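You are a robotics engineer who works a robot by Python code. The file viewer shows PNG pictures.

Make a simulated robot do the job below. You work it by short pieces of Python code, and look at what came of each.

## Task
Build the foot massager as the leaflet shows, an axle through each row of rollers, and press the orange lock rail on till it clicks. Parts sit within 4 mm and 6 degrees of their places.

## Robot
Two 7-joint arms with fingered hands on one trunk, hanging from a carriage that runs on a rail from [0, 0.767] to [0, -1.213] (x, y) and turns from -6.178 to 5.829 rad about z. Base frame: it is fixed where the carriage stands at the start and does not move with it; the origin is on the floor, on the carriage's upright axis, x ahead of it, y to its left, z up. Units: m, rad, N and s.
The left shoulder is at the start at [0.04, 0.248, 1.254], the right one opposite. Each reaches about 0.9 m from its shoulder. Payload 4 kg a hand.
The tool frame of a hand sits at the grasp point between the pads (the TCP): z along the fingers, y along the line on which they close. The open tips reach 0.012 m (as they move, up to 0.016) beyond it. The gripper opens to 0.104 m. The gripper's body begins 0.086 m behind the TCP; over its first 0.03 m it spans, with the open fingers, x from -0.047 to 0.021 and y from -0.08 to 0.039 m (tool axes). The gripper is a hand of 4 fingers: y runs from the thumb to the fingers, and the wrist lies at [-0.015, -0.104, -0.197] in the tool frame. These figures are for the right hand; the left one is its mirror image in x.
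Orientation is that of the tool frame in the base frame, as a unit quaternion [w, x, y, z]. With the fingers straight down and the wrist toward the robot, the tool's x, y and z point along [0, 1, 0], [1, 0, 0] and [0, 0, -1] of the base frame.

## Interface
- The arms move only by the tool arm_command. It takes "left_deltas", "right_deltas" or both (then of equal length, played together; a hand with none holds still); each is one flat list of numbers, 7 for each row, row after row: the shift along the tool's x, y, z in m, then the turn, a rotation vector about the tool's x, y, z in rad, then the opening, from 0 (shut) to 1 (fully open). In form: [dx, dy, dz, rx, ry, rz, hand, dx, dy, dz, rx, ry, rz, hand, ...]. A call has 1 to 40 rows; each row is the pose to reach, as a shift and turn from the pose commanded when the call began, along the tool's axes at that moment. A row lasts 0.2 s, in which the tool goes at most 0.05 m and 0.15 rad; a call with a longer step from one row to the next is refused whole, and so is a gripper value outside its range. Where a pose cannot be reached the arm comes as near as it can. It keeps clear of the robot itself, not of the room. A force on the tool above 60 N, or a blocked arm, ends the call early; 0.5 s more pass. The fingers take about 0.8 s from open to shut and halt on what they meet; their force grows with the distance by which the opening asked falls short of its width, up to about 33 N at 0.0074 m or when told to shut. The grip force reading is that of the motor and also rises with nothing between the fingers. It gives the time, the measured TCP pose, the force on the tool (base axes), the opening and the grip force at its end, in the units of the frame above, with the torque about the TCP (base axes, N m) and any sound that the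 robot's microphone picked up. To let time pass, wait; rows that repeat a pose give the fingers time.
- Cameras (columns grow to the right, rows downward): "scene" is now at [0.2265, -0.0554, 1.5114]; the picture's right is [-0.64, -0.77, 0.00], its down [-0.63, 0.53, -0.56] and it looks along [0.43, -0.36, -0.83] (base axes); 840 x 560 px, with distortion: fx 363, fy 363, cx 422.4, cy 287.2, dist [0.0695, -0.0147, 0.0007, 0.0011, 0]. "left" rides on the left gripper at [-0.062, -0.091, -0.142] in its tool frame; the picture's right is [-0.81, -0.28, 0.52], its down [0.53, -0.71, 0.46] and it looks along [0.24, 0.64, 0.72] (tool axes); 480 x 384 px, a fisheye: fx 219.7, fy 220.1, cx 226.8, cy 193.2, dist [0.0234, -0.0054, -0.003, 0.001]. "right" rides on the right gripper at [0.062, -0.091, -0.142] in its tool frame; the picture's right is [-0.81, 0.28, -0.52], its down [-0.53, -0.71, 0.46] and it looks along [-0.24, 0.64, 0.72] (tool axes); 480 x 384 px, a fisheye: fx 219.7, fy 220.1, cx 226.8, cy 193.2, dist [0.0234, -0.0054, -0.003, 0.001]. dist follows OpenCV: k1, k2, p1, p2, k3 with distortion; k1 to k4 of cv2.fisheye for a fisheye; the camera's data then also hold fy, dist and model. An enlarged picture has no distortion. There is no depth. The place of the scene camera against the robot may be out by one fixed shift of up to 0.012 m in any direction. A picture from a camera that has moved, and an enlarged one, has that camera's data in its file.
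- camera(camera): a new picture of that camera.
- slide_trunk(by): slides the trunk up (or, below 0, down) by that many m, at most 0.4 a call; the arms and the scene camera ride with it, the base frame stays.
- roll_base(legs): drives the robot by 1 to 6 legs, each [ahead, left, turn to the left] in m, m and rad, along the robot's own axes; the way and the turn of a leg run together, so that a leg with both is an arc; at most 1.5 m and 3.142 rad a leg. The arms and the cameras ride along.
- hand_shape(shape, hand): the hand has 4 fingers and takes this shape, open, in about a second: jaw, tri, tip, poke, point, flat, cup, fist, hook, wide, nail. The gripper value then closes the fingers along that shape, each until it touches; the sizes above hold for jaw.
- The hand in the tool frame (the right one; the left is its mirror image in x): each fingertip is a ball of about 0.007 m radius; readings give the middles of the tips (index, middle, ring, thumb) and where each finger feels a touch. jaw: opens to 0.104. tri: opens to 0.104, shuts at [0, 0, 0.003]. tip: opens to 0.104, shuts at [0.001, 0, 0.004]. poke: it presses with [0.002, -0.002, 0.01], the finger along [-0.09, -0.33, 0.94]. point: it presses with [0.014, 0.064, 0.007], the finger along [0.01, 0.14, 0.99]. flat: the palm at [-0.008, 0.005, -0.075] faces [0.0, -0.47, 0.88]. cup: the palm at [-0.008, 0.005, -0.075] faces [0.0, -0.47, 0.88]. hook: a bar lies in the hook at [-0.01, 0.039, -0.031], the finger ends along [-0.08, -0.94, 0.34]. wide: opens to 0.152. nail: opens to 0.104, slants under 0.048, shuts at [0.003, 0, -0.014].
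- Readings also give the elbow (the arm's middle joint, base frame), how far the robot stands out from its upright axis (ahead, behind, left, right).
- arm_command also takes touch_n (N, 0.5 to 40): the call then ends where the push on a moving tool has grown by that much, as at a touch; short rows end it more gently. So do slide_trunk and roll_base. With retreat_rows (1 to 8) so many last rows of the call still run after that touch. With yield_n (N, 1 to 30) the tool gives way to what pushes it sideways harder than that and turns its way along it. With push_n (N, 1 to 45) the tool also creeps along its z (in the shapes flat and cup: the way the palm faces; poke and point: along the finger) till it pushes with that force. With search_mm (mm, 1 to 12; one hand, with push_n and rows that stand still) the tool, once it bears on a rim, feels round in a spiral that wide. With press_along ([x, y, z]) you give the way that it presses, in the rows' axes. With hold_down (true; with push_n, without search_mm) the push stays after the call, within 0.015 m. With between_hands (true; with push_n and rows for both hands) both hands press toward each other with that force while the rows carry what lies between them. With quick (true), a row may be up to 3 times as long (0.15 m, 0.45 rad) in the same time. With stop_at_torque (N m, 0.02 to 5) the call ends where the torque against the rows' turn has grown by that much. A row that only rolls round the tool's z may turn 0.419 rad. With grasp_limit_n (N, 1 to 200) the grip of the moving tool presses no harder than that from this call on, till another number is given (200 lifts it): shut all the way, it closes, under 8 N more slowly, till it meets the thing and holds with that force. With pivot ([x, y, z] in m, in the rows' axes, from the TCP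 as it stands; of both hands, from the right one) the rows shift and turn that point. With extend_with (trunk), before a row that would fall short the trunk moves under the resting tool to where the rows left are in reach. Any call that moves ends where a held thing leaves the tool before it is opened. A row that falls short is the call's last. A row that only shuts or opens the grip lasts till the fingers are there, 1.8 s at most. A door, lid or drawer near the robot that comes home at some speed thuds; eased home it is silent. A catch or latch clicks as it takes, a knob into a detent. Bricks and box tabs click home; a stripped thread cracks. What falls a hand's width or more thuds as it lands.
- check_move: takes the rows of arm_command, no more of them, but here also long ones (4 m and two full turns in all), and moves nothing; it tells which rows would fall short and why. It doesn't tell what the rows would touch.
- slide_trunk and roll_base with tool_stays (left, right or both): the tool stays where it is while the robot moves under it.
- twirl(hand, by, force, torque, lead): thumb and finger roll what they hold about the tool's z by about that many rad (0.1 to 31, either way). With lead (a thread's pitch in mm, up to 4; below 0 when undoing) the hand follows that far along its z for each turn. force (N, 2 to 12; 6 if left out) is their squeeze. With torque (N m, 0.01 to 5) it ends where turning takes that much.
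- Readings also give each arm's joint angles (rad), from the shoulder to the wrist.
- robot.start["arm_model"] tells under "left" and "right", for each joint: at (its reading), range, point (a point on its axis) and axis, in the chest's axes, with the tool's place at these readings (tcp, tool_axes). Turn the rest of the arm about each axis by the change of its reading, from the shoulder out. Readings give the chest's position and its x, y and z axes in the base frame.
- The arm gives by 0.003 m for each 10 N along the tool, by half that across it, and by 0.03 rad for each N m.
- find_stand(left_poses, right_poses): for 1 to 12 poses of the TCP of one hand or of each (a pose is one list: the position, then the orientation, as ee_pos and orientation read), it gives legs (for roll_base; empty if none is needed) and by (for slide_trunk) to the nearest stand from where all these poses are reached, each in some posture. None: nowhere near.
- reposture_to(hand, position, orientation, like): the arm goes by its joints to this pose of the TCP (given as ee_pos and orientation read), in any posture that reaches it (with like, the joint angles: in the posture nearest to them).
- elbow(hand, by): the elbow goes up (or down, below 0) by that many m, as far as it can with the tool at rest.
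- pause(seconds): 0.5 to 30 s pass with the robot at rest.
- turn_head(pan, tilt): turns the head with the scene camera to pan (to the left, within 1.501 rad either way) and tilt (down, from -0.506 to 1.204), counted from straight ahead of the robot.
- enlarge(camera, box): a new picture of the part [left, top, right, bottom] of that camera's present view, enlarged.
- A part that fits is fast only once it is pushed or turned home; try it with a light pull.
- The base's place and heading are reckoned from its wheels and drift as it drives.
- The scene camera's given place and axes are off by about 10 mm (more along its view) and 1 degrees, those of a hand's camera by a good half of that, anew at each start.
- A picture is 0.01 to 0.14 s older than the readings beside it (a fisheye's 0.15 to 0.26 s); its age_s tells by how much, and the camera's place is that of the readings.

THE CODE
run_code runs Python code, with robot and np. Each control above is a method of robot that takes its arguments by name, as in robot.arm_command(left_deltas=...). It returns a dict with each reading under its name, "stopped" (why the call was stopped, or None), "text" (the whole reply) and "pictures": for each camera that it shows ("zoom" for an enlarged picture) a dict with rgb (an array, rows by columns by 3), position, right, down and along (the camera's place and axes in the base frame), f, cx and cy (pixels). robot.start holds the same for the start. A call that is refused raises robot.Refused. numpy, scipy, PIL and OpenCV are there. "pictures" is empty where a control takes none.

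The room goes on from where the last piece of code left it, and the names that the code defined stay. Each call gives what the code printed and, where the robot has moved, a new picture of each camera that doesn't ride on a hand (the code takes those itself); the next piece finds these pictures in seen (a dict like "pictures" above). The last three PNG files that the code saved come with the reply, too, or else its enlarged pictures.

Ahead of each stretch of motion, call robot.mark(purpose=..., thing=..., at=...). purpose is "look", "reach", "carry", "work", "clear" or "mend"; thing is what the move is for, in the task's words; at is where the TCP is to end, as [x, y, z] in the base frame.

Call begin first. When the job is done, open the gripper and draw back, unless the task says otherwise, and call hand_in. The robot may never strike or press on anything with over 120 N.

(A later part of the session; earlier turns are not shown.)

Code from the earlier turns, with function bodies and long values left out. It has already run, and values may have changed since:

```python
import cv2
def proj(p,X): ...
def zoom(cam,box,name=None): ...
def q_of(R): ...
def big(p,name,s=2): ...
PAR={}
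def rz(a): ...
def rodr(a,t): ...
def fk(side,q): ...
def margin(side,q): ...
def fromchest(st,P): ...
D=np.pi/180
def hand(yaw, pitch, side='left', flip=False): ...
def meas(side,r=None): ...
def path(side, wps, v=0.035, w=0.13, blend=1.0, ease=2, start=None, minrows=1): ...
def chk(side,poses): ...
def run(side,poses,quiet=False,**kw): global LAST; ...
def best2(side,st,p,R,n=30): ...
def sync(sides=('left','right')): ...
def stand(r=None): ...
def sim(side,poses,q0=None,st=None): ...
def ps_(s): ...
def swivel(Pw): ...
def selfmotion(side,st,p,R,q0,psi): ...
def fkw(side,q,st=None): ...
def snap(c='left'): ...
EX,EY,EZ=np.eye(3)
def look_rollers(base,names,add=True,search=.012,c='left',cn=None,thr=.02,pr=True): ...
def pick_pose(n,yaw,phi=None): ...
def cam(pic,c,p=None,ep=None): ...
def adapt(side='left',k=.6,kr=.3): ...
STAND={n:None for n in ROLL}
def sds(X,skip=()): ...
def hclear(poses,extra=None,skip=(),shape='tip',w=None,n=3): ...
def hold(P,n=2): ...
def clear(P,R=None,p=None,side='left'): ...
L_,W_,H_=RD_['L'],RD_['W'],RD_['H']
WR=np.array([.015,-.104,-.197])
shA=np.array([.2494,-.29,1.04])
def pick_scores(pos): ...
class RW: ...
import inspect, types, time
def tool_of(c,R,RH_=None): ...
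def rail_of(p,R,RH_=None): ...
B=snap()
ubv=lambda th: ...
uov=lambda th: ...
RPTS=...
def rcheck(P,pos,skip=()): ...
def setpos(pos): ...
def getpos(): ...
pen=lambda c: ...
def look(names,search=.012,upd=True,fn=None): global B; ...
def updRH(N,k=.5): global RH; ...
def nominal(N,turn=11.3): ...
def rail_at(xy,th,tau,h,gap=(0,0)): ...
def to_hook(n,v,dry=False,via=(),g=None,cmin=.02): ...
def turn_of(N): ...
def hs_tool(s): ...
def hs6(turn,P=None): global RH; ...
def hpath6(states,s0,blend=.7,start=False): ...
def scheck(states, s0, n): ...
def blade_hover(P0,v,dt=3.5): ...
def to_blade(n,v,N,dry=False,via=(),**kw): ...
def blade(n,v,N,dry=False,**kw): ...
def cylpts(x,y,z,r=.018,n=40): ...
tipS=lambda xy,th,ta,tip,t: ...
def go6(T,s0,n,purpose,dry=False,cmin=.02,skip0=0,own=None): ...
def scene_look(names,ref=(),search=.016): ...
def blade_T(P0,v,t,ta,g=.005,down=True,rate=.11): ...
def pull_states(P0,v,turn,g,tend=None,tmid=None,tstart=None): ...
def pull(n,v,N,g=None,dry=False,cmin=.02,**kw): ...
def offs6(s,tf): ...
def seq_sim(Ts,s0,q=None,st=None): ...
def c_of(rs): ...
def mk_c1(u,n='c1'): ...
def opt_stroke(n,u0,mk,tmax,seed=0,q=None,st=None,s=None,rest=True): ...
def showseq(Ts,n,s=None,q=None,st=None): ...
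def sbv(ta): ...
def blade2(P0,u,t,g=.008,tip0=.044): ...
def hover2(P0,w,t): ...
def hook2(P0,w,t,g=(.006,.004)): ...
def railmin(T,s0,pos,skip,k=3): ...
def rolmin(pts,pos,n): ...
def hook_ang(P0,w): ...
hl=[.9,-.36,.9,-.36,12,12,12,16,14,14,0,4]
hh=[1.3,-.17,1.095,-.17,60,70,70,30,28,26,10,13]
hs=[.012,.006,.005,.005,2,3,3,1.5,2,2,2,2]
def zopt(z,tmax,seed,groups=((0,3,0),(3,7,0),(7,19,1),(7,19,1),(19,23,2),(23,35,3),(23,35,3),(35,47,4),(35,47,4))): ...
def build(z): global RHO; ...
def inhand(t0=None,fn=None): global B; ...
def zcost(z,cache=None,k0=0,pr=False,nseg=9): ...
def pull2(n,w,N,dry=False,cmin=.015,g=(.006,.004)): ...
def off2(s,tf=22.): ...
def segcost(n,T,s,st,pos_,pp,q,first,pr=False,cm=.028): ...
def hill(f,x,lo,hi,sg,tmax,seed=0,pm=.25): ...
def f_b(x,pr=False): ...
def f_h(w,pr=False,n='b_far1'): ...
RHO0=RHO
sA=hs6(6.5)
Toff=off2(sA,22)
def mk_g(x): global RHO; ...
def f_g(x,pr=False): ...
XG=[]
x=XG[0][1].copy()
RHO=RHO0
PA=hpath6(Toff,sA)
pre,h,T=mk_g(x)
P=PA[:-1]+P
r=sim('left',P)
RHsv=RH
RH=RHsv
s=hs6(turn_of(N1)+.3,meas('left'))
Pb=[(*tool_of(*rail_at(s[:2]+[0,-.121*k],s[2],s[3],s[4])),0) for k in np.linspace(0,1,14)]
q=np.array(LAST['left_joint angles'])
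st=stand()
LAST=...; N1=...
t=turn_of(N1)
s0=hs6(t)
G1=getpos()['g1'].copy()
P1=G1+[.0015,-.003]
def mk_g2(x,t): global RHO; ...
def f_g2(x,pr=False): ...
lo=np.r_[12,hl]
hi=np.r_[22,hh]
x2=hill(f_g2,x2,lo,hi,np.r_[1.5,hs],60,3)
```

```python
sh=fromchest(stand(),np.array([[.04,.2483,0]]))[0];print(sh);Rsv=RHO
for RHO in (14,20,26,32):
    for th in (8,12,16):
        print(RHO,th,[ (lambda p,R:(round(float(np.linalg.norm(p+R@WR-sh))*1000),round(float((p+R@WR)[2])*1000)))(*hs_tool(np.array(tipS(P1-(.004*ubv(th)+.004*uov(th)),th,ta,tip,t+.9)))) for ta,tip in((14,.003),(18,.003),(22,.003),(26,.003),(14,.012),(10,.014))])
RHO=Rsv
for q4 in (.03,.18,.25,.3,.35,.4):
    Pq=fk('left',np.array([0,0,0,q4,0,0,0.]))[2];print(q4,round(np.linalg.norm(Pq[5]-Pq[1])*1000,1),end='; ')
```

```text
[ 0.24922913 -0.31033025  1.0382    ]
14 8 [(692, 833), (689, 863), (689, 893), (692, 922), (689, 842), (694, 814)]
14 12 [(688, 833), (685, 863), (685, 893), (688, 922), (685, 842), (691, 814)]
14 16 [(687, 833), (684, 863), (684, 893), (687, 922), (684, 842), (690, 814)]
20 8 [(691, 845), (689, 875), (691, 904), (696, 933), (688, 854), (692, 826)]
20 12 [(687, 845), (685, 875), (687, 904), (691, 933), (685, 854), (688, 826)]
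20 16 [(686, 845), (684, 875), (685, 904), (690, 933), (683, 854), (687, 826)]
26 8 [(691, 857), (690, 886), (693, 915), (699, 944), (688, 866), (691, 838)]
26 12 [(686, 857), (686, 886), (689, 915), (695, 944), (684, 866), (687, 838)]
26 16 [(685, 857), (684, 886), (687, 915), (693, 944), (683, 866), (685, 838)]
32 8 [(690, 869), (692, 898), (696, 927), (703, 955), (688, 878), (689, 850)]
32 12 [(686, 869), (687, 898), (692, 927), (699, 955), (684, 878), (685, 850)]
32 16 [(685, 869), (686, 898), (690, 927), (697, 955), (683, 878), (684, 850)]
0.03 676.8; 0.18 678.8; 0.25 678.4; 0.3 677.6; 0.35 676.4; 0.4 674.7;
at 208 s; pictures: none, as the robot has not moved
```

```python
def mk_g2(x,t):
    global RHO
    RHO=x[0];w=x[1:];th=w[4];o=-(-.004*ubv(th)+.0125*uov(th));P2=P1+.010*ubv(th)+.0075*uov(th);T=hook2(P2,w,t+.5)
    T[0][0][:2]=T[1][0][:2]=P1+o;T[2]=(T[2][0],.006);return tipS(P1+o,th,w[7],.042,t+.4),T,P2
def f_g2(x,pr=False):
    h,T,P2=mk_g2(x,t);w=x[1:];pos=getpos();pos={k:v+[.0015,-.003] for k,v in pos.items()};c,q=segcost('g1',[(h,.018)]+T,s0,stand(),pos,[P2+[0,.003],w[:2]+[0,.003],w[2:4]+[0,.003]],np.array(LAST['left_joint angles']),True,pr,cm=.018);pos['g1']=w[2:4];ps=pick_scores({k:v-[.0015,-.003] for k,v in pos.items()})
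    if pr:print(P2,hook_ang(P2,w).round(4),[(n,round(s*1000),y) for n,s,y,ph in ps if n in('g1','g2')])
    return c+pen(hook_ang(P2,w)-.002)+pen(np.array([a[1] for a in ps if a[0]!='c1'])).sum()
x2[1:3]=[1.225,-.351];x2[5]=18;x2[6:8]=[33,33];x2[8]=20
x2=hill(f_g2,x2,lo,hi,np.r_[1.5,hs],70,4);f_g2(x2,True);h,T,P2=mk_g2(x2,t)
```

```text
1121 0.634 [17.805, 1.245, -0.348, 1.09, -0.35, 15.386, 30.597, 30.231, 20.481, 22.724, 24.242, 5.405, 7.97]
g1 24 rail 11 rol 18 e 0.0002 m 0.0 arm 0.018 dq 0.26 q4 0.33 psi [79, 53, 73, 70, 69, 81] [ 1.09  -0.347]
[ 1.25501968 -0.34318236] 0.0144 [('g2', 16, -40.0), ('g1', 13, -40.0)]
at 208 s; pictures: none, as the robot has not moved
```

```python
ok=go6([(h,.018)],s0,'g1','reach',cmin=.01)
if ok: o=look(['b_far1','c1','g1','g2'],upd=False,fn='z');N1=inhand();print(hs6(turn_of(N1),meas('left')).round(4),np.round(h,4),P1)
```

```text
5 rows; rail [(21, 'g1'), (74, 'leaflet')] hand (69, 'b_far2') {'e': np.float64(0.0002), 'm': 0.32, 'c': 0.046, 'q': array([ 1.53,  1.31,  2.25,  0.5 , -0.77,  0.3 ,  0.38]), 'el': array([ 0.57, -0.36,  1.02]), 'dq': 0.17} psi 55 every row is in reach
t209.6 stop=None pos=[ 1.1188 -0.2537  0.8999] err=[-1.6 -0.4  1.3] rerr=[-0.1 -0.  -0.2] F=[0.9, 0.4, -0.4] w=0.0001 g=32.8 q=[1.536, 1.297, 2.201, 0.524, -0.738, 0.276, 0.387] el=[0.5691, -0.3626, 1.018] chest=[0.0003, -0.2766, 1.0382]
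    ['left_touch: [[-0.0076, -0.0007, 0.0023], [0.008, -0.0024, 0.0024], -, [0.0006, -0.0074, 0.0015]]', "left joints allow a turn about the tool's z of: [0.524, -0.873]"]
b_far1 [ 7.6 -4. ] 0.025 6.2 WEAK | c1 [-1.1 -4.1] 0.032 6.5 ok | g1 [-3.5 -3.2] 0.058 6.5 ok | g2 [-1.7 -2.9] 0.06 6.5 ok | 
rail shift [-0.2 -0.6  0.2] turn [ 0.54 -0.32 -0.55] sd [0.7 0.3 0.4] 437 0.21
turn in hand [ 1.7 25.4 -0.2] tip foot [ 1.3431 -0.3255  0.0427] tips [[123.0, -17.0, 28.0], [119.0, -17.0, 11.0], [121.0, -3.0, 19.0]]
[ 1.2643 -0.3264 15.5884 20.505   0.0628 25.3958] [ 1.2661 -0.3255 15.3858 20.4807  0.0616 25.3367] [ 1.26665117 -0.33860431]
at 210 s; pictures: scene, z.png
```

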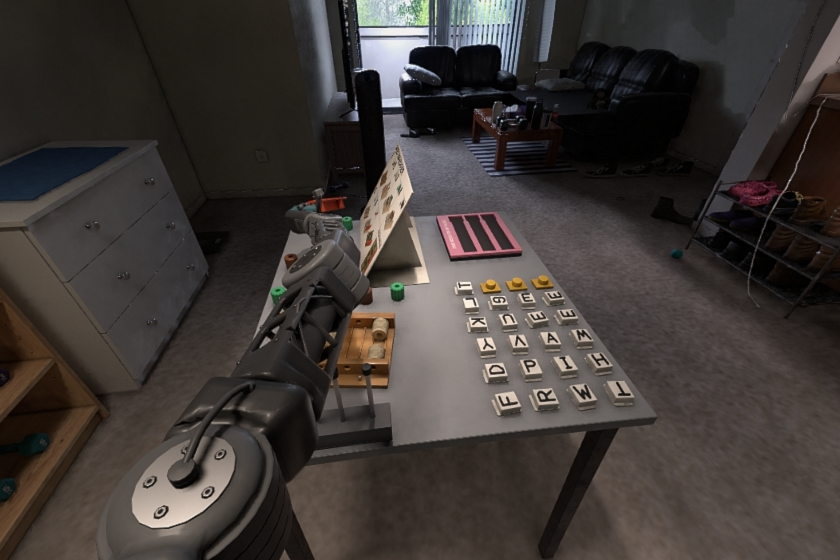

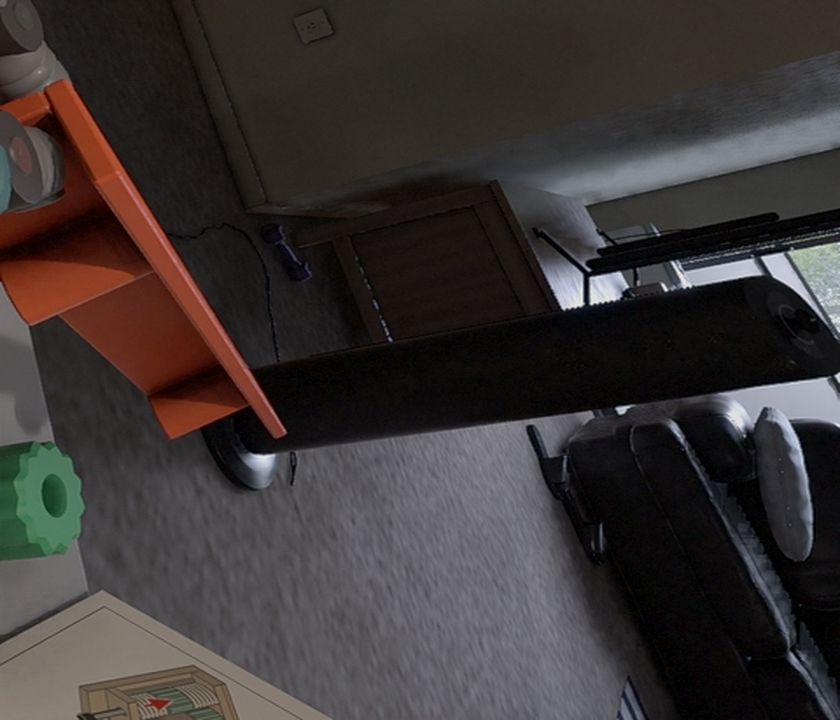

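```python
t=turn_of(N1);updRH(nominal(N1),.3);s0=hs6(t);P1=P1+[-.0015,0];_,T,P2=mk_g2(x2,t-.3);setpos({'g1':P1});print('descent',scheck(T[:2],s0,None))
ok=go6(T,s0,'g1','work',cmin=.01)
if ok:
    s=hs6(T[-1][0][5],meas('left'));print('nest at',s.round(4));setpos({'g1':s[:2]});look(['g1','b_far1','c1','g2','g4'],upd=False,fn='z',search=.015);N1=inhand()
```

```text
descent [(6, 'g1'), (15, 'table'), (57, 'b_far1')]
21 rows; rail [(13, 'leaflet'), (19, 'c1')] hand (34, 'b_far1') {'e': np.float64(0.0003), 'm': 0.0, 'c': 0.022, 'q': array([ 1.34,  0.8 ,  1.84,  1.56, -0.33, -0.66,  0.32]), 'el': array([ 0.51, -0.5 ,  0.98]), 'dq': 0.22} psi 93 every row is in reach
t214.4 stop=None pos=[ 0.9742 -0.2472  0.8731] err=[ 0.5 -1.1 -0.3] rerr=[-0.2 -0.   0.2] F=[0.5, 0.3, -0.6] w=0.0001 g=32.3 q=[1.381, 0.803, 1.834, 1.564, -0.339, -0.648, 0.291] el=[0.5062, -0.5033, 0.992] chest=[0.0004, -0.2763, 1.0377]
    ['left_touch: [[-0.0079, -0.001, 0.0023], [0.0087, -0.0024, 0.0023], -, [0.0, -0.007, 0.0028]]', "left joints allow a turn about the tool's z of: [3.84, -2.793]"]
nest at [ 1.09130e+00 -3.51200e-01  3.01364e+01  2.41597e+01  2.39000e-02
  1.76261e+01]
g1 [ 4.6 -0.7] 0.05 6.5 ok | b_far1 [ 1.3 10.7] 0.027 6.2 ok | c1 [-1.6 -2.8] 0.053 6.5 ok | g2 [-1.6 -2. ] 0.059 6.5 ok | g4 [-1.  -1.7] 0.059 6.5 ok | 
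rail shift [-0.  -0.6  0.4] turn [-0.56  0.11 -0.08] sd [0.7 0.3 0.5] 355 0.07
turn in hand [ 1.2 17.8  1.2] tip foot [ 1.1684e+00 -3.6750e-01  2.0000e-04] tips [[123.0, -17.0, 27.0], [121.0, -17.0, 10.0], [122.0, -3.0, 18.0]]
at 214 s; pictures: scene, z.png
```

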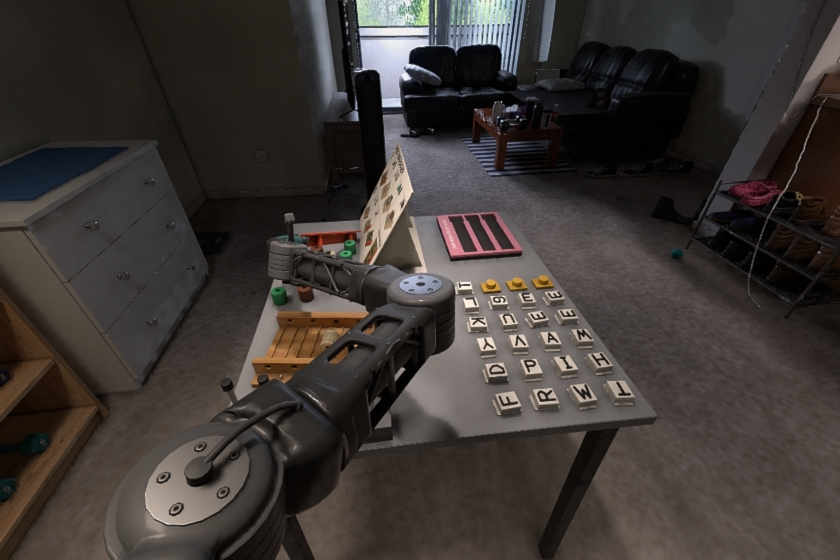

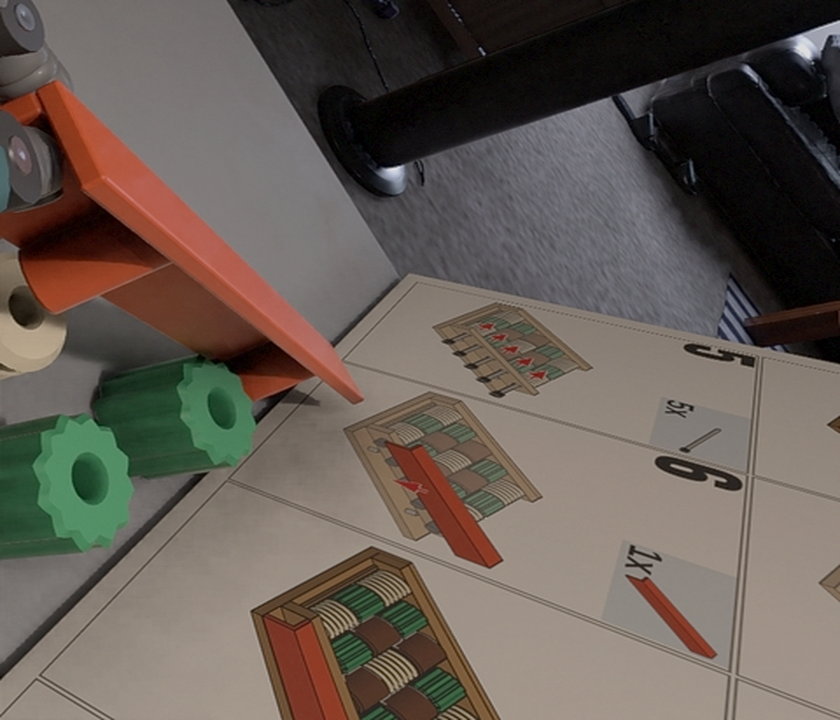

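```python
setpos({'g1':np.array([1.0975,-.350])});print(shA,{k:v.round(3).tolist() for k,v in getpos().items()})
print([(n,round(s*1000),y) for n,s,y,ph in pick_scores(getpos())])
sh=fromchest(stand(),np.array([[.04,.2483,0]]))[0]
for n in('g1','b_far1','c1','b_far2'):
    print(n,[(y,round(float(np.linalg.norm((lambda p,R:p+R@WR)(*pick_pose(n,y))-sh))*1000)) for y in range(-60,-9,10)])
# parking: rail upright, its held end overhanging the near edge
RHsv=RH;q0=np.array(LAST['left_joint angles'])
for turn in (10,22):
  for yaw in (10,0,-15,-30):
    for y0 in (-.50,-.55):
        Rr=rz((180+yaw)*D);c=np.array([.43,y0,PAR['zt']])-Rr@[L_,0,0];p,R=tool_of(c,Rr,nominal(RH,turn));res=[]
        for nm,st in (('A',stand()),('B',(stand()[0],-1.0,stand()[2])),('C',(-.45,-.6,stand()[2]))):
            o_=best2('left',st,p,R,12);res.append((nm,len(o_),o_[0][:2] if o_ else None))
        print(turn,yaw,y0,(c+Rr@[-L_,0,0])[:2].round(3),hclear([(p,R,0)],shape='tri',w=.01,n=2),res)
```

```text
[ 0.2494 -0.29    1.04  ] {'b_far1': [1.082, -0.254], 'b_far2': [1.04, -0.189], 'c1': [1.042, -0.291], 'g1': [1.098, -0.35], 'g2': [1.036, -0.34], 'g3': [0.877, -0.181], 'c2': [0.955, -0.237], 'g4': [0.965, -0.328], 'g5': [0.912, -0.304], 'b3': [0.881, -0.245], 'b4': [0.851, -0.395], 'g6': [0.855, -0.478]}
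[('c2', 15, -90.0), ('c1', -2, -35.0), ('g3', 29, -75.0), ('g6', 19, 25.0), ('g5', 6, -95.0), ('g4', 11, -90.0), ('g2', 17, -40.0), ('g1', 8, -40.0), ('b3', 50, -100.0), ('b_far2', 42, -45.0), ('b_far1', 49, -30.0), ('b4', 17, -60.0)]
g1 [(-60, 694), (-50, 678), (-40, 669), (-30, 667), (-20, 674), (-10, 688)]
b_far1 [(-60, 694), (-50, 673), (-40, 659), (-30, 653), (-20, 654), (-10, 664)]
c1 [(-60, 649), (-50, 630), (-40, 617), (-30, 613), (-20, 616), (-10, 627)]
b_far2 [(-60, 673), (-50, 649), (-40, 632), (-30, 622), (-20, 619), (-10, 625)]
10 10 -0.5 [ 0.693 -0.454] [(7, 'table', 0, 14), (33, 'holder', 0, 14)] [('A', 3, (0.0, 0.2)), ('B', 0, None), ('C', 1, (0.0, 0.252))]
10 10 -0.55 [ 0.693 -0.504] [(7, 'table', 0, 14), (80, 'holder', 0, 14)] [('A', 3, (0.0, 0.199)), ('B', 0, None), ('C', 5, (0.06, 0.261))]
10 0 -0.5 [ 0.698 -0.5  ] [(5, 'table', 0, 14), (33, 'holder', 0, 14)] [('A', 4, (0.02, 0.2)), ('B', 5, (0.02, 0.216)), ('C', 2, (0.01, 0.225))]
10 0 -0.55 [ 0.698 -0.55 ] [(5, 'table', 0, 14), (76, 'holder', 0, 16)] [('A', 1, (0.04, 0.196)), ('B', 6, (0.01, 0.212)), ('C', 6, (0.11, 0.255))]
10 -15 -0.5 [ 0.688 -0.569] [(4, 'table', 0, 14), (30, 'holder', 0, 15)] [('A', 2, (0.12, 0.197)), ('B', 5, (0.14, 0.204)), ('C', 7, (0.02, 0.237))]
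10 -15 -0.55 [ 0.688 -0.619] [(4, 'table', 0, 14), (64, 'holder', 0, 16)] [('A', 1, (0.01, 0.176)), ('B', 4, (0.09, 0.198)), ('C', 6, (0.18, 0.261))]
10 -30 -0.5 [ 0.662 -0.634] [(4, 'table', 0, 14), (22, 'holder', 0, 16)] [('A', 0, None), ('B', 5, (0.11, 0.199)), ('C', 2, (0.04, 0.217))]
10 -30 -0.55 [ 0.662 -0.684] [(4, 'table', 0, 14), (56, 'holder', 0, 16)] [('A', 5, (0.1, 0.199)), ('B', 4, (0.13, 0.217)), ('C', 6, (0.09, 0.23))]
22 10 -0.5 [ 0.693 -0.454] [(6, 'table', 0, 14), (32, 'holder', 0, 14)] [('A', 1, (0.0, 0.199)), ('B', 0, None), ('C', 4, (0.13, 0.247))]
22 10 -0.55 [ 0.693 -0.504] [(6, 'table', 0, 14), (79, 'holder', 0, 15)] [('A', 2, (0.0, 0.199)), ('B', 0, None), ('C', 5, (0.07, 0.264))]
22 0 -0.5 [ 0.698 -0.5  ] [(5, 'table', 0, 14), (32, 'holder', 0, 14)] [('A', 0, None), ('B', 2, (0.0, 0.217)), ('C', 2, (0.0, 0.223))]
22 0 -0.55 [ 0.698 -0.55 ] [(5, 'table', 0, 14), (74, 'holder', 0, 16)] [('A', 2, (0.05, 0.195)), ('B', 3, (0.02, 0.211)), ('C', 4, (0.08, 0.244))]
22 -15 -0.5 [ 0.688 -0.569] [(4, 'table', 0, 14), (29, 'holder', 0, 15)] [('A', 3, (0.13, 0.197)), ('B', 2, (0.01, 0.18)), ('C', 3, (0.03, 0.197))]
22 -15 -0.55 [ 0.688 -0.619] [(4, 'table', 0, 14), (63, 'holder', 0, 16)] [('A', 3, (0.17, 0.19)), ('B', 4, (0.17, 0.203)), ('C', 2, (0.18, 0.23))]
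22 -30 -0.5 [ 0.662 -0.634] [(1, 'table', 0, 15), (19, 'holder', 0, 16)] [('A', 5, (0.23, 0.173)), ('B', 4, (0.09, 0.143)), ('C', 5, (0.28, 0.207))]
22 -30 -0.55 [ 0.662 -0.684] [(1, 'table', 0, 15), (55, 'holder', 0, 16)] [('A', 6, (0.25, 0.173)), ('B', 6, (0.08, 0.218)), ('C', 1, (0.35, 0.219))]
at 214 s; pictures: none, as the robot has not moved
```

```python
print(LAST['clock'], LAST['left_joint angles'])
def park_pose(y0,yaw,turn=14,x0=.428):
    Rr=rz((180+yaw)*D);c=np.array([x0,y0,PAR['zt']])-Rr@[L_,0,0];return (*tool_of(c,Rr,nominal(RH,turn)),c,Rr)
def fam(st,p,R,n=10):
    o_=[x for x in best2('left',st,p,R,n) if x[2][2]>0];return o_[0] if o_ else None
for y0,yaw in ((-.53,-8),(-.49,-24)):
    p,R,_,_=park_pose(y0,yaw);print(y0,yaw,p.round(3),(p+R@WR).round(3),robot.find_stand(left_poses=[[*map(float,p),*map(float,q_of(R))]])['text'].replace('\n',' '))
    for hd in (-88,-60):
        for z in (1.04,1.16,1.28):
            print('  ',hd,z,[(y,(lambda o:o and (o[0],o[2].tolist()) if o and o[0]>.3 else o and o[0])(fam((y,hd*D,z),p,R))) for y in (-.277,-.45,-.65,-.85)])
```

```text
214.4 [1.381, 0.803, 1.834, 1.564, -0.339, -0.648, 0.291]
-0.53 -8 [ 0.44  -0.516  0.77 ] [ 0.235 -0.598  0.736] legs: [] by: 0.0
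   -88 1.04 [(-0.277, 0.06), (-0.45, None), (-0.65, None), (-0.85, 0.01)]
   -88 1.16 [(-0.277, 0.0), (-0.45, 0.02), (-0.65, None), (-0.85, 0.01)]
   -88 1.28 [(-0.277, 0.02), (-0.45, 0.01), (-0.65, 0.07), (-0.85, 0.16)]
   -60 1.04 [(-0.277, None), (-0.45, None), (-0.65, None), (-0.85, None)]
   -60 1.16 [(-0.277, None), (-0.45, None), (-0.65, None), (-0.85, None)]
   -60 1.28 [(-0.277, None), (-0.45, 0.02), (-0.65, 0.03), (-0.85, 0.2)]
-0.49 -24 [ 0.443 -0.48   0.77 ] [ 0.223 -0.502  0.736] legs: [] by: 0.0
   -88 1.04 [(-0.277, 0.0), (-0.45, None), (-0.65, None), (-0.85, 0.03)]
   -88 1.16 [(-0.277, None), (-0.45, 0.16), (-0.65, None), (-0.85, 0.0)]
   -88 1.28 [(-0.277, None), (-0.45, 0.01), (-0.65, None), (-0.85, 0.17)]
   -60 1.04 [(-0.277, None), (-0.45, None), (-0.65, None), (-0.85, 0.0)]
   -60 1.16 [(-0.277, None), (-0.45, 0.02), (-0.65, 0.04), (-0.85, 0.02)]
   -60 1.28 [(-0.277, None), (-0.45, 0.0), (-0.65, 0.22), (-0.85, 0.21)]
at 214 s; pictures: scene
```

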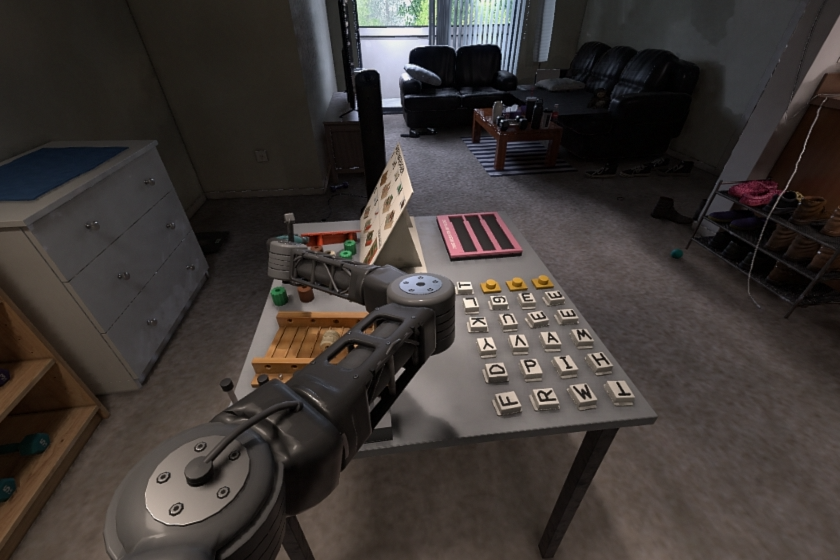

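```python
S=snap('scene');cs_=cam(S,'scene0');Zs=zoom('scene',[330,230,560,440]);cq=cam(Zs,'scene0');im=(255*(Zs['rgb']/255.)**.7).astype(np.uint8)[...,::-1].copy()
for x_ in np.arange(.45,1.06,.05):
    for y_ in np.arange(-.7,-.39,.05):
        u,v=proj(cq,np.array([[x_+.0055,y_+.003,PAR['zt']]]))[0]
        if 0<u<im.shape[1] and 0<v<im.shape[0]:cv2.circle(im,(int(u),int(v)),2,(0,0,255),-1);(cv2.putText(im,f'{x_:.2f},{y_:.2f}',(int(u)+3,int(v)),0,.35,(0,255,255)) if round(x_*20)%2==0 and round(y_*20)%2==0 else None)
cv2.imwrite('zs.png',im)
def parkQ(x0,y0,yaw,tau=4.5,turn=10,rho=0):
    Rr=rz((180+yaw)*D)@rodr(EY,-tau*D)@rodr(EX,rho*D);tip=np.array([x0,y0,PAR['zt']])+rz(yaw*D)@[2*L_,W_,0];c=tip-Rr@[-L_,-W_,0];return (*tool_of(c,Rr,nominal(RH,turn)),c,Rr)
for x0,y0,yaw in ((.60,-.53,-15),(.62,-.52,-18),(.60,-.50,-25),(.62,-.56,-8)):
    p,R,c,Rr=parkQ(x0,y0,yaw);print(x0,y0,yaw,(c+Rr@[-L_,0,0])[:2].round(3),(p+R@WR).round(3),hclear([(p,R,0)],shape='tri',w=.01,n=3))
    for z in (1.038,1.12):
        st=(stand()[0],stand()[1],z)
        for o_ in best2('left',st,p,R,30)[:3]:print('    ',z,o_,round(swivel(fkw('left',o_[2],st)[2])))
```

```text
0.6 -0.53 -15 [ 0.858 -0.599] [ 0.399 -0.575  0.786] [(-12, 'table', 0, 11), (30, 'base', 0, 24), (30, 'nearwall', 0, 16)]
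     1.038 (0.13, 0.116, array([-0.09, -0.27,  0.6 ,  2.08,  1.5 ,  1.31, -0.4 ]), array([ 0.18, -0.31,  0.72])) 167
     1.038 (0.08, 0.107, array([-1.07,  2.47, -0.11,  2.08,  1.33, -1.76, -1.61]), array([ 0.46, -0.54,  1.13])) -15
     1.038 (0.07, 0.129, array([ 1.69, -0.32,  2.5 ,  2.08,  2.11, -0.79, -1.76]), array([ 0.17, -0.63,  1.05])) 54
     1.12 (0.18, 0.109, array([-0.15, -0.22,  0.57,  1.87,  1.51,  1.37, -0.16]), array([ 0.19, -0.29,  0.8 ])) 171
     1.12 (0.17, 0.059, array([-0.35,  0.25,  0.23,  1.87,  1.91,  1.83, -0.1 ]), array([ 0.33, -0.23,  0.82])) -153
     1.12 (0.11, 0.115, array([-0.1 , -0.29,  0.64,  1.87,  1.45,  1.29, -0.15]), array([ 0.17, -0.3 ,  0.8 ])) 166
0.62 -0.52 -18 [ 0.874 -0.603] [ 0.417 -0.555  0.786] [(-12, 'table', 0, 11), (11, 'base', 0, 24), (17, 'nearwall', 0, 16)]
     1.038 (0.26, 0.079, array([-0.24, -0.08,  0.53,  2.1 , -1.44, -1.42,  2.74]), array([ 0.24, -0.26,  0.72])) -176
     1.038 (0.18, 0.09, array([-0.15, -0.22,  0.63,  2.1 ,  1.6 ,  1.26, -0.41]), array([ 0.19, -0.29,  0.72])) 173
     1.038 (0.09, 0.103, array([ 1.67, -0.27,  2.48,  2.1 , -1.21,  0.76,  1.53]), array([ 0.19, -0.63,  1.04])) 56
     1.12 (0.45, 0.063, array([-0.33,  0.06,  0.41,  1.89,  1.78,  1.55, -0.14]), array([ 0.28, -0.23,  0.81])) -164
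     1.12 (0.23, 0.084, array([-0.21, -0.17,  0.58,  1.89,  1.59,  1.31, -0.17]), array([ 0.21, -0.27,  0.8 ])) 178
     1.12 (0.11, 0.025, array([-0.45,  0.44,  0.17,  1.89,  2.1 ,  1.9 , -0.  ]), array([ 0.39, -0.21,  0.84])) -137
0.6 -0.5 -25 [ 0.842 -0.613] [ 0.395 -0.51   0.786] [(-12, 'table', 0, 11), (-3, 'nearwall', 0, 16), (-1, 'base', 0, 24)]
     1.038 (0.19, 0.075, array([-0.36, -0.21,  0.55,  2.23,  1.71,  1.23, -0.38]), array([ 0.2 , -0.22,  0.73])) -179
     1.038 (0.17, 0.076, array([-0.34, -0.24,  0.57,  2.23,  1.7 ,  1.2 , -0.39]), array([ 0.19, -0.23,  0.73])) 179
     1.038 (0.13, 0.054, array([-0.56,  0.21,  0.36,  2.23, -1.19, -1.65,  2.87]), array([ 0.32, -0.17,  0.76])) -150
     1.12 (0.36, 0.053, array([-0.55,  0.22,  0.27,  2.01,  1.93,  1.64, -0.04]), array([ 0.32, -0.17,  0.84])) -148
     1.12 (0.1, 0.017, array([-0.62,  0.54,  0.12,  2.01,  2.18,  1.91,  0.1 ]), array([ 0.41, -0.17,  0.88])) -126
     1.12 (0.09, 0.077, array([-0.3 , -0.31,  0.62,  2.01,  1.55,  1.11, -0.13]), array([ 0.17, -0.24,  0.81])) 174
0.62 -0.56 -8 [ 0.885 -0.597] [ 0.426 -0.629  0.786] [(-14, 'table', 0, 12), (59, 'nearwall', 0, 16), (61, 'base', 0, 24)]
     1.038 (0.25, 0.085, array([-0.09,  0.12,  0.39,  1.9 ,  1.7 ,  1.76, -0.39]), array([ 0.3 , -0.31,  0.72])) -170
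     1.038 (0.23, 0.082, array([-0.1 ,  0.14,  0.38,  1.9 ,  1.71,  1.77, -0.39]), array([ 0.3 , -0.31,  0.72])) -168
     1.038 (0.19, 0.132, array([ 0.09, -0.21,  0.64,  1.9 , -1.72, -1.41,  2.75]), array([ 0.2 , -0.37,  0.72])) 164
     1.12 (0.23, 0.075, array([-0.12,  0.14,  0.34,  1.69,  1.76,  1.78, -0.15]), array([ 0.3, -0.3,  0.8])) -167
     1.12 (0.15, 0.17, array([ 1.43, -0.25,  2.41,  1.69,  2.49, -0.89, -2.06]), array([ 0.2 , -0.62,  1.05])) 59
     1.12 (0.13, 0.137, array([ 0.13, -0.27,  0.76,  1.69,  1.32,  1.33, -0.14]), array([ 0.18, -0.37,  0.81])) 158
at 214 s; pictures: zs.png
```

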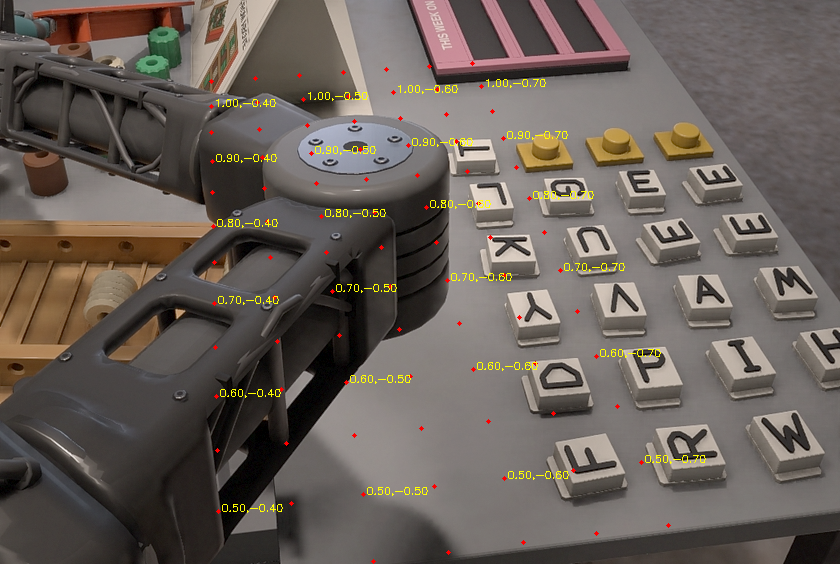

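```python
def scanfam(st,p,R,seed):
    out=[]
    for psi in (20,40,60,80,100,120):
        q,e,P=selfmotion('left',st,p,R,seed,psi)
        if e<1e-3: out.append((round(float(margin('left',q)),2),round(swivel(P)),round(clear(P),3),q.round(2).tolist()))
    return max(out) if out else None
seed=np.array([1.7,.3,2.,2.1,.3,-.8,-.8])
for x0,y0,yaw in ((.52,-.54,-10),(.60,-.55,-9)):
    for tau,turn,rho in ((5,6,6),):
        p,R,c,Rr=parkQ(x0,y0,yaw,tau,turn,rho);print(x0,y0,yaw,tau,(c+Rr@[-L_,0,0])[:2].round(3),(p+R@WR).round(3),hclear([(p,R,0)],shape='tri',w=.01,n=3))
        for z in (1.038,1.12):
            for y in (-.48,-.58,-.68,-.78,-.88):print('    ',z,y,scanfam((y,stand()[1],z),p,R,seed))
```

```text
0.52 -0.54 -10 5 [ 0.784 -0.586] [ 0.326 -0.602  0.815] [(7, 'table', 0, 24), (37, 'holder', 0, 21), (58, 'ax5', 0, 3)]
     1.038 -0.48 None
     1.038 -0.58 None
     1.038 -0.68 None
     1.038 -0.78 (0.02, 77, np.float64(0.192), [2.95, 1.63, 1.0, 2.36, 0.28, -1.93, -0.67])
     1.038 -0.88 (0.16, 80, np.float64(0.193), [2.12, 1.81, 1.65, 2.1, 0.14, -1.85, -0.6])
     1.12 -0.48 None
     1.12 -0.58 None
     1.12 -0.68 None
     1.12 -0.78 (0.05, 60, np.float64(0.182), [1.82, 1.87, 2.36, 2.14, 0.13, -1.96, -1.02])
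     1.12 -0.88 (0.21, 80, np.float64(0.193), [2.38, 1.95, 1.54, 1.9, 0.23, -1.8, -0.7])
0.6 -0.55 -9 5 [ 0.864 -0.592] [ 0.408 -0.615  0.815] [(7, 'table', 0, 24), (50, 'nearwall', 0, 2), (55, 'holder', 0, 24)]
     1.038 -0.48 (0.08, 80, np.float64(0.163), [1.47, -0.29, 2.42, 2.44, 1.53, -0.4, -0.9])
     1.038 -0.58 (0.02, 120, np.float64(0.163), [1.06, -0.3, 2.38, 2.5, 0.78, -0.38, 0.15])
     1.038 -0.68 (0.07, 60, np.float64(0.163), [1.81, 1.09, 2.34, 2.44, 0.59, -1.57, -0.74])
     1.038 -0.78 (0.23, 60, np.float64(0.163), [2.53, 1.42, 1.47, 2.29, 0.25, -1.67, -0.81])
     1.038 -0.88 (0.04, 77, np.float64(0.163), [2.93, 1.66, 0.84, 2.05, 0.21, -1.6, -0.58])
     1.12 -0.48 (0.05, 80, np.float64(0.163), [1.32, -0.23, 2.52, 2.21, 1.79, -0.47, -1.04])
     1.12 -0.58 (0.1, 120, np.float64(0.163), [0.98, -0.28, 2.47, 2.26, 1.34, -0.35, -0.33])
     1.12 -0.68 (0.12, 40, np.float64(0.163), [1.93, 1.46, 2.44, 2.22, 0.5, -1.76, -1.05])
     1.12 -0.78 (0.03, 58, np.float64(0.163), [2.94, 1.62, 1.2, 2.08, 0.34, -1.69, -0.91])
     1.12 -0.88 (0.36, 60, np.float64(0.163), [1.82, 1.84, 2.2, 1.86, 0.13, -1.62, -0.9])
at 214 s; pictures: none, as the robot has not moved
```

```python
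_sd=inspect.getsource(sds).replace("np.array([.885,-.537,zt-.015]),0,np.array([.437,.385,.015])","np.array([.886,-.532,zt-.015]),0,np.array([.44,.391,.015])").replace("    if RAIL_ON_TABLE:o['rail']=sd_box(X,RL(p,0,0,p['rH']/2),p['ryaw'],np.array([p['rL'],p['rW'],p['rH']/2]))",
"    o['letters']=sd_box(X,np.array([.70,-.77,zt+.008]),0,np.array([.215,.14,.009]));o['lstand']=sd_box(X,np.array([1.112,-.525,zt+.05]),0,np.array([.212,.065,.05]))\n    if RAIL_ON_TABLE:o['rail']=sd_box(X,RL(p,0,0,p['rH']/2),p['ryaw'],np.array([p['rL'],p['rW'],p['rH']/2]))")
exec(_sd)
def hr(v): return np.array(v[:3]),hand(v[3],v[4])@rodr(EZ,v[5]*D)
def hv(p,R):
    z=R[:,2];yaw=np.degrees(np.arctan2(z[1],z[0]));pit=-np.degrees(np.arcsin(z[2]));Q=hand(yaw,pit).T@R;return np.r_[p,yaw,pit,np.degrees(np.arctan2(Q[1,0],Q[0,0]))]
def railall(P,turns=(16,27),skip=()):
    Y=np.array([rail_of(p,R,N)[0]+RPTS@rail_of(p,R,N)[1].T for N in [nominal(RH,t) for t in turns] for p,R,_ in P]);return sorted([(round(float(v.min())*1000),k) for k,v in sds(Y,skip).items()])[:2]
sG=hs6(17.8);Toff=off2(sG,23.5);Toff[-1][0][4]+=.01;PA=hpath6(Toff,sG);rA=sim('left',PA);qA=rA['T'][-1][0];print(ps_(rA),hv(*PA[-1][:2]).round(2),scheck(Toff[1:],Toff[0][0],None))
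PK=(.585,-.545,-7)
def pk_pose(tau,turn,rho,lift=0): p,R,c,Rr=parkQ(*PK,tau,turn,rho);return p+[0,0,lift],R
print(hv(*pk_pose(5,6,6)).round(3),hv(*pk_pose(22,22,6)).round(3),hclear([(*pk_pose(5,6,6),0)],shape='tri',w=.01))
def mk_k(x):
    C=x[:6];V=x[6:12];dy=x[12];W=x[13:19];C2=C+[0,dy,0,0,0,0]
    P1=path('left',[(*hr(V),0.),(*hr(C),0.)],start=PA[-1],v=.03,w=.11);P2=path('left',[(*hr(W),0.),(*pk_pose(22,22,6,.04),0.),(*pk_pose(22,22,6,0),0.,.45),(*pk_pose(5,6,6),0.,.45)],start=(*hr(C2),0.),v=.028,w=.11);return P1,P2
def f_k(x,pr=False):
    P1,P2=mk_k(x);st=stand();dy=x[12];r1=sim('left',P1,qA);q=r1['T'][-1][0];st2=(st[0]+dy,st[1],st[2]);r2=sim('left',P2,q,st2)
    Pb=[(P1[-1][0]+[0,dy*k,0],P1[-1][1],0) for k in np.linspace(0,1,14)];cb=min(clear(fkw('left',q,(st[0]+dy*k,st[1],st[2]))[2]) for k in np.linspace(0,1,8))
    n2=max(1,len(P2)-14);rl=railall(P1[2:]+Pb+P2[:n2]);h1=hclear(P1+Pb+P2[:n2],shape='tri',w=.01,n=1)[0];c=max(0,35-rl[0][0])*.05+max(0,35-h1[0])*.05+max(0,.04-cb)*25+abs(dy)*.5
    for r in(r1,r2):c+=r['e']*300+max(0,.02-r['c'])*25+max(0,.22-r['m'])*5+max(0,r['dq']-.22)*2
    if pr:print(len(P1),len(P2),rl,h1,round(cb,3),ps_(r1),round(swivel(r1['T'][-1][2])),ps_(r2),round(swivel(r2['T'][-1][2])))
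    return c+(len(P1)+len(P2))*.008
x=np.r_[.70,-.10,1.06,-20,42,8, .88,-.17,1.0,-28,25,12, -.5, .66,-.56,.98,-12,28,6];lo=np.r_[.55,-.35,.9,-80,0,-20,.6,-.35,.88,-80,0,-20,-.62,.55,-.7,.88,-60,0,-20];hi=np.r_[.9,.15,1.2,20,70,30,1.05,.1,1.2,20,70,30,-.38,.8,-.45,1.15,20,60,30];sg=np.r_[[.02,.03,.02,6,6,5]*2,.025,.015,.015,.015,5,5,4]
f_k(x,True);XK=hill(f_k,x,lo,hi,sg,80,1);f_k(XK,True)
```

```text
{'e': np.float64(0.0002), 'm': 0.73, 'c': 0.04, 'q': array([ 1.57,  0.83,  1.6 ,  1.5 , -0.62, -0.62,  0.48]), 'el': array([ 0.51, -0.5 ,  1.04]), 'dq': 0.04} [  1.    -0.25   0.96 -24.6   17.57 -11.59] [(1, 'g1'), (1, 'table'), (11, 'leaflet')]
[ 0.599 -0.53   0.792 -4.898  9.753 -2.163] [ 0.622 -0.532  0.864 -4.266 10.745 -1.341] [(7, 'table', 0, 24), (26, 'letters', 0, 11), (47, 'holder', 0, 24)]
14 18 [(25, 'b_far1'), (26, 'c1')] (151, 'c2', 0, 9) 0.025 {'e': np.float64(0.0), 'm': 0.23, 'c': 0.023, 'q': array([ 1.21,  1.01,  1.36,  2.28, -0.72, -1.66, -0.05]), 'el': array([ 0.54, -0.44,  0.99]), 'dq': 0.11} 112 {'e': np.float64(0.0001), 'm': 0.0, 'c': 0.165, 'q': array([ 1.65,  1.38,  2.3 ,  2.32,  0.37, -1.64, -0.67]), 'el': array([ 0.57, -0.84,  1.02]), 'dq': 0.16} 70
1082 0.584 [0.698, -0.078, 1.068, -21.977, 42.279, -4.767, 0.936, -0.21, 1.02, -29.323, 15.79, 3.612, -0.58, 0.665, -0.573, 0.996, -20.079, 20.199, 8.689]
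14 19 [(35, 'leaflet'), (50, 'farwall')] (154, 'ax5', 32, 25) 0.048 {'e': np.float64(0.0), 'm': 0.32, 'c': 0.043, 'q': array([ 1.34,  1.1 ,  1.23,  2.18, -0.88, -1.69,  0.09]), 'el': array([ 0.55, -0.42,  1.02]), 'dq': 0.12} 110 {'e': np.float64(0.0001), 'm': 0.22, 'c': 0.163, 'q': array([ 1.93,  1.6 ,  1.91,  2.13,  0.2 , -1.64, -0.66]), 'el': array([ 0.57, -0.85,  1.01]), 'dq': 0.17} 71
at 214 s; pictures: none, as the robot has not moved
```

```python
Rr_=snap('right');cr=cam(Rr_,'right');im=cv2.resize((255*(Rr_['rgb']/255.)**.6).astype(np.uint8),None,fx=2,fy=2,interpolation=cv2.INTER_CUBIC)[...,::-1].copy()
pr_,_=meas('right');Pw=fkw('right',LAST['right_joint angles'])[2];print(pr_,Pw[[3,5]].round(3),cr['position'].round(3),cr['along'].round(2))
for X0,col in ((pr_,(0,255,0)),(pr_+[-.09,0,0],(0,255,255)),(Pw[5],(255,0,0)),(Pw[3]-[0,0,.07],(0,0,255))):
    X=X0+np.outer(np.linspace(0,.62,14),[0,-1,0]);d=X-cr['position'];ok=(d@cr['along'])/np.linalg.norm(d,axis=1)>.05
    if ok.any():
        for u,v in proj(cr,X[ok])*2:cv2.circle(im,(int(u),int(v)),3,col,-1)
cv2.imwrite('r.png',im)
```

```text
[-0.201  -0.7437  0.7851] [[-0.465 -0.506  1.195]
 [-0.218 -0.641  0.982]] [-0.14  -0.66   0.924] [-0.22 -0.64 -0.73]
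at 214 s; pictures: r.png
```

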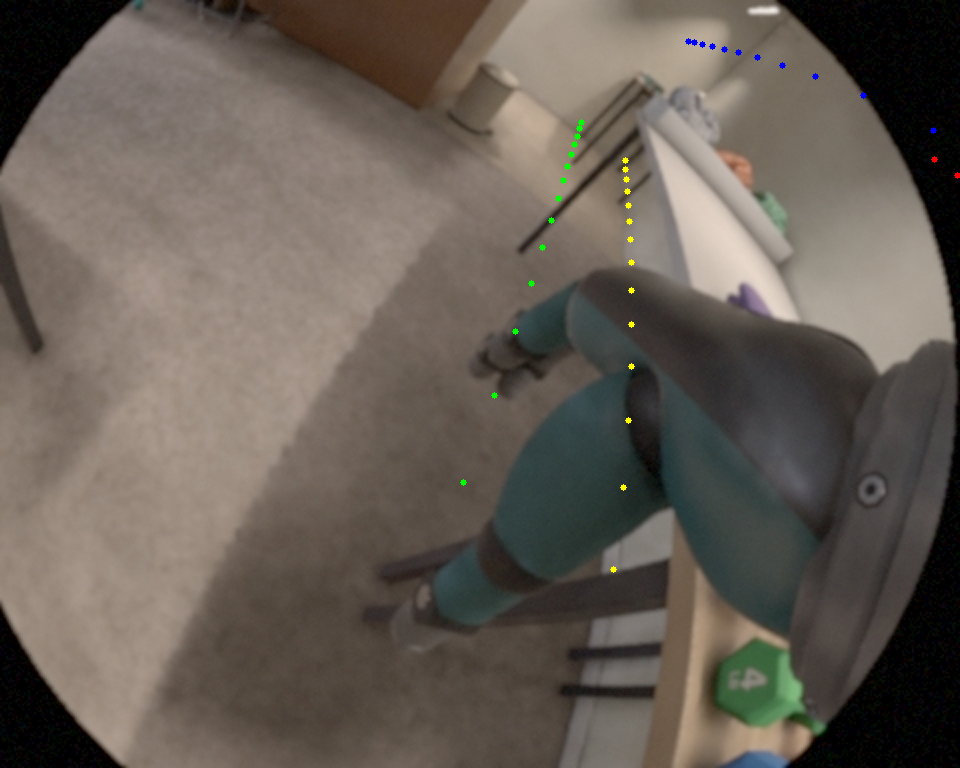

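```python
P1,P2=mk_k(XK);P=PA[:-1]+P1;r=sim('left',P);print(len(P),ps_(r),chk('left',P).split('\n')[0])
robot.mark(purpose='carry',thing='orange lock rail back to the free strip of the table',at=[float(v) for v in pk_pose(5,6,6)[0]]);ok=run('left',hold(P,1));adapt(k=.4,kr=.4)
N1=inhand();big(B,'l');o=look_rollers(B,list(STAND),add=False,search=.012,thr=.03)
```

```text
22 {'e': np.float64(0.0002), 'm': 0.32, 'c': 0.04, 'q': array([ 1.34,  1.1 ,  1.23,  2.18, -0.88, -1.69,  0.09]), 'el': array([ 0.55, -0.42,  1.02]), 'dq': 0.12} every row is in reach
t219.2 stop=None pos=[ 0.6992 -0.0781  1.0681] err=[ 1.3 -0.2 -0.3] rerr=[ 0.  -0.1  0.1] F=[0.0, -0.2, -1.3] w=0.0001 g=32.9 q=[1.353, 1.094, 1.223, 2.185, -0.887, -1.679, 0.084] el=[0.5524, -0.4227, 1.023] chest=[0.0004, -0.2765, 1.0377]
    ['left_touch: [[-0.0074, -0.0013, 0.0024], [0.0091, -0.0017, 0.0019], -, [-0.0005, -0.0065, 0.0018]]', "left joints allow a turn about the tool's z of: [1.047, -2.269]"]
rail shift [-0.2  0.4 -0. ] turn [ 0.73 -0.7  -1.97] sd [0.4 0.3 0.7] 432 0.1
turn in hand [ 1.6 25.5  1.5] tip foot [ 0.8067 -0.143   0.0915] tips [[123.0, -17.0, 29.0], [119.0, -16.0, 12.0], [121.0, -3.0, 20.0]]
b_far1 [ 1.4 -1.9] 0.059 6.5 ok | b_far2 [0.8 1.3] 0.06 6.5 ok | c1 [ 2.6 -3.1] 0.055 6.5 ok | g1 [ 3.1 -2.9] 0.057 6.5 ok | g2 [ 2.3 -2.6] 0.059 6.5 ok | g3 [ 1.4 -1.4] 0.06 6.5 ok | c2 [ 1.9 -2.3] 0.058 6.5 ok | g4 [ 2.  -2.2] 0.059 6.5 ok | g5 [ 2.3 -2.6] 0.059 6.5 ok | b3 [ 2.  -1.9] 0.06 6.5 ok | b4 [ 1.7 -3.8] 0.059 6.5 ok |
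at 219 s; pictures: scene, l.png
```

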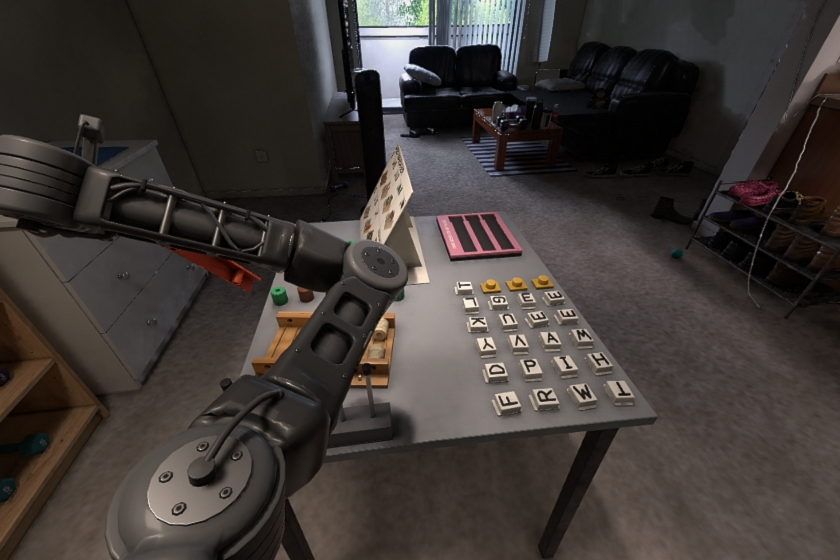

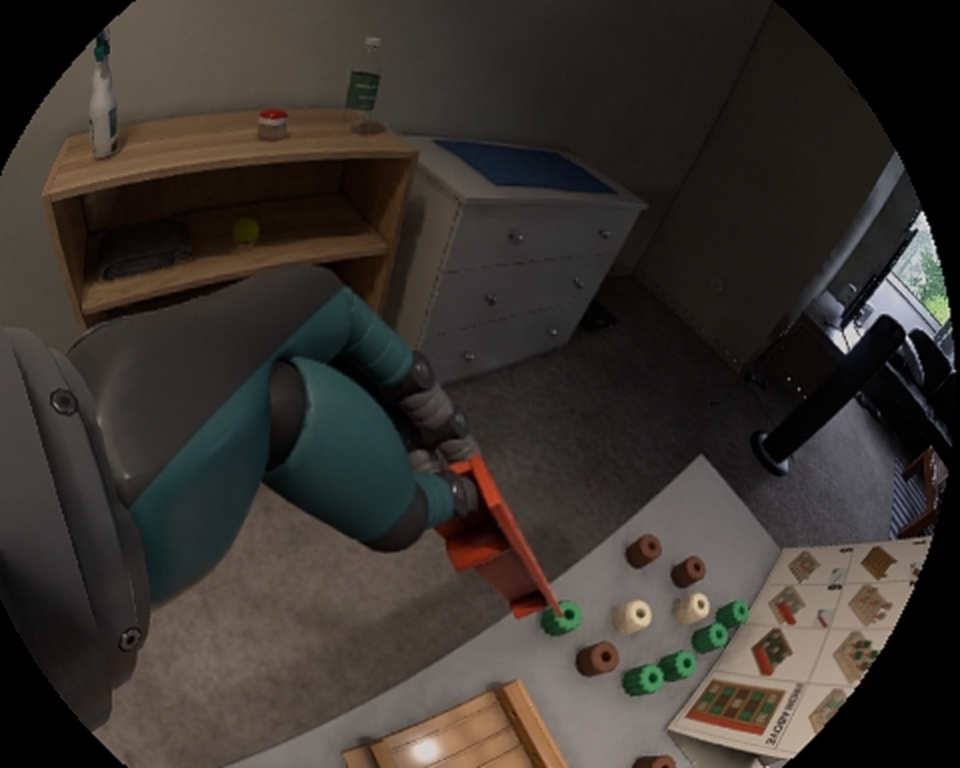

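```python
pos=getpos();bias=np.mean([o[n][:2]-pos[n] for n in ('g5','b3','g4','g3','c2')],0);setpos({n:o[n][:2]-bias for n in o});print(bias)
updRH(nominal(N1),.4);dy=float(XK[12]);p,R=meas('left');print(railall([(p+[0,dy*k,0],R,0) for k in np.linspace(0,1,25)],turns=(25,29)))
LAST=robot.roll_base(legs=[[-dy,dy*.0255,0]]);print(LAST['stopped'],LAST['chest position'],LAST['chest axes'][0]);sync()
N1=inhand();big(B,'l');o=look_rollers(B,['g6','b4','g5','b3'],add=False,search=.014,thr=.03)
```

```text
[ 0.00191 -0.00211]
[(43, 'farwall'), (61, 'b4')]
None [0.0001, -0.8516, 1.0374] [0.0222, -0.9998, 0.0002]
rail shift [-0.1 -1.3  0.1] turn [ 1.11 -0.65 -2.12] sd [0.5 0.5 0.8] 399 0.16
turn in hand [-3.9 26.   2.9] tip foot [ 0.8139 -0.699   0.0884] tips [[123.0, -19.0, 29.0], [119.0, -18.0, 13.0], [122.0, -5.0, 21.0]]
g6 [ 0.  10.1] 0.023 6.2 WEAK | b4 [13.2  1.8] 0.018 6.8 WEAK | g5 [ 1.7 -3.1] 0.021 6.2 WEAK | b3 [-1.6  4.5] 0.011 6.8 WEAK |
at 223 s; pictures: scene, l.png
```

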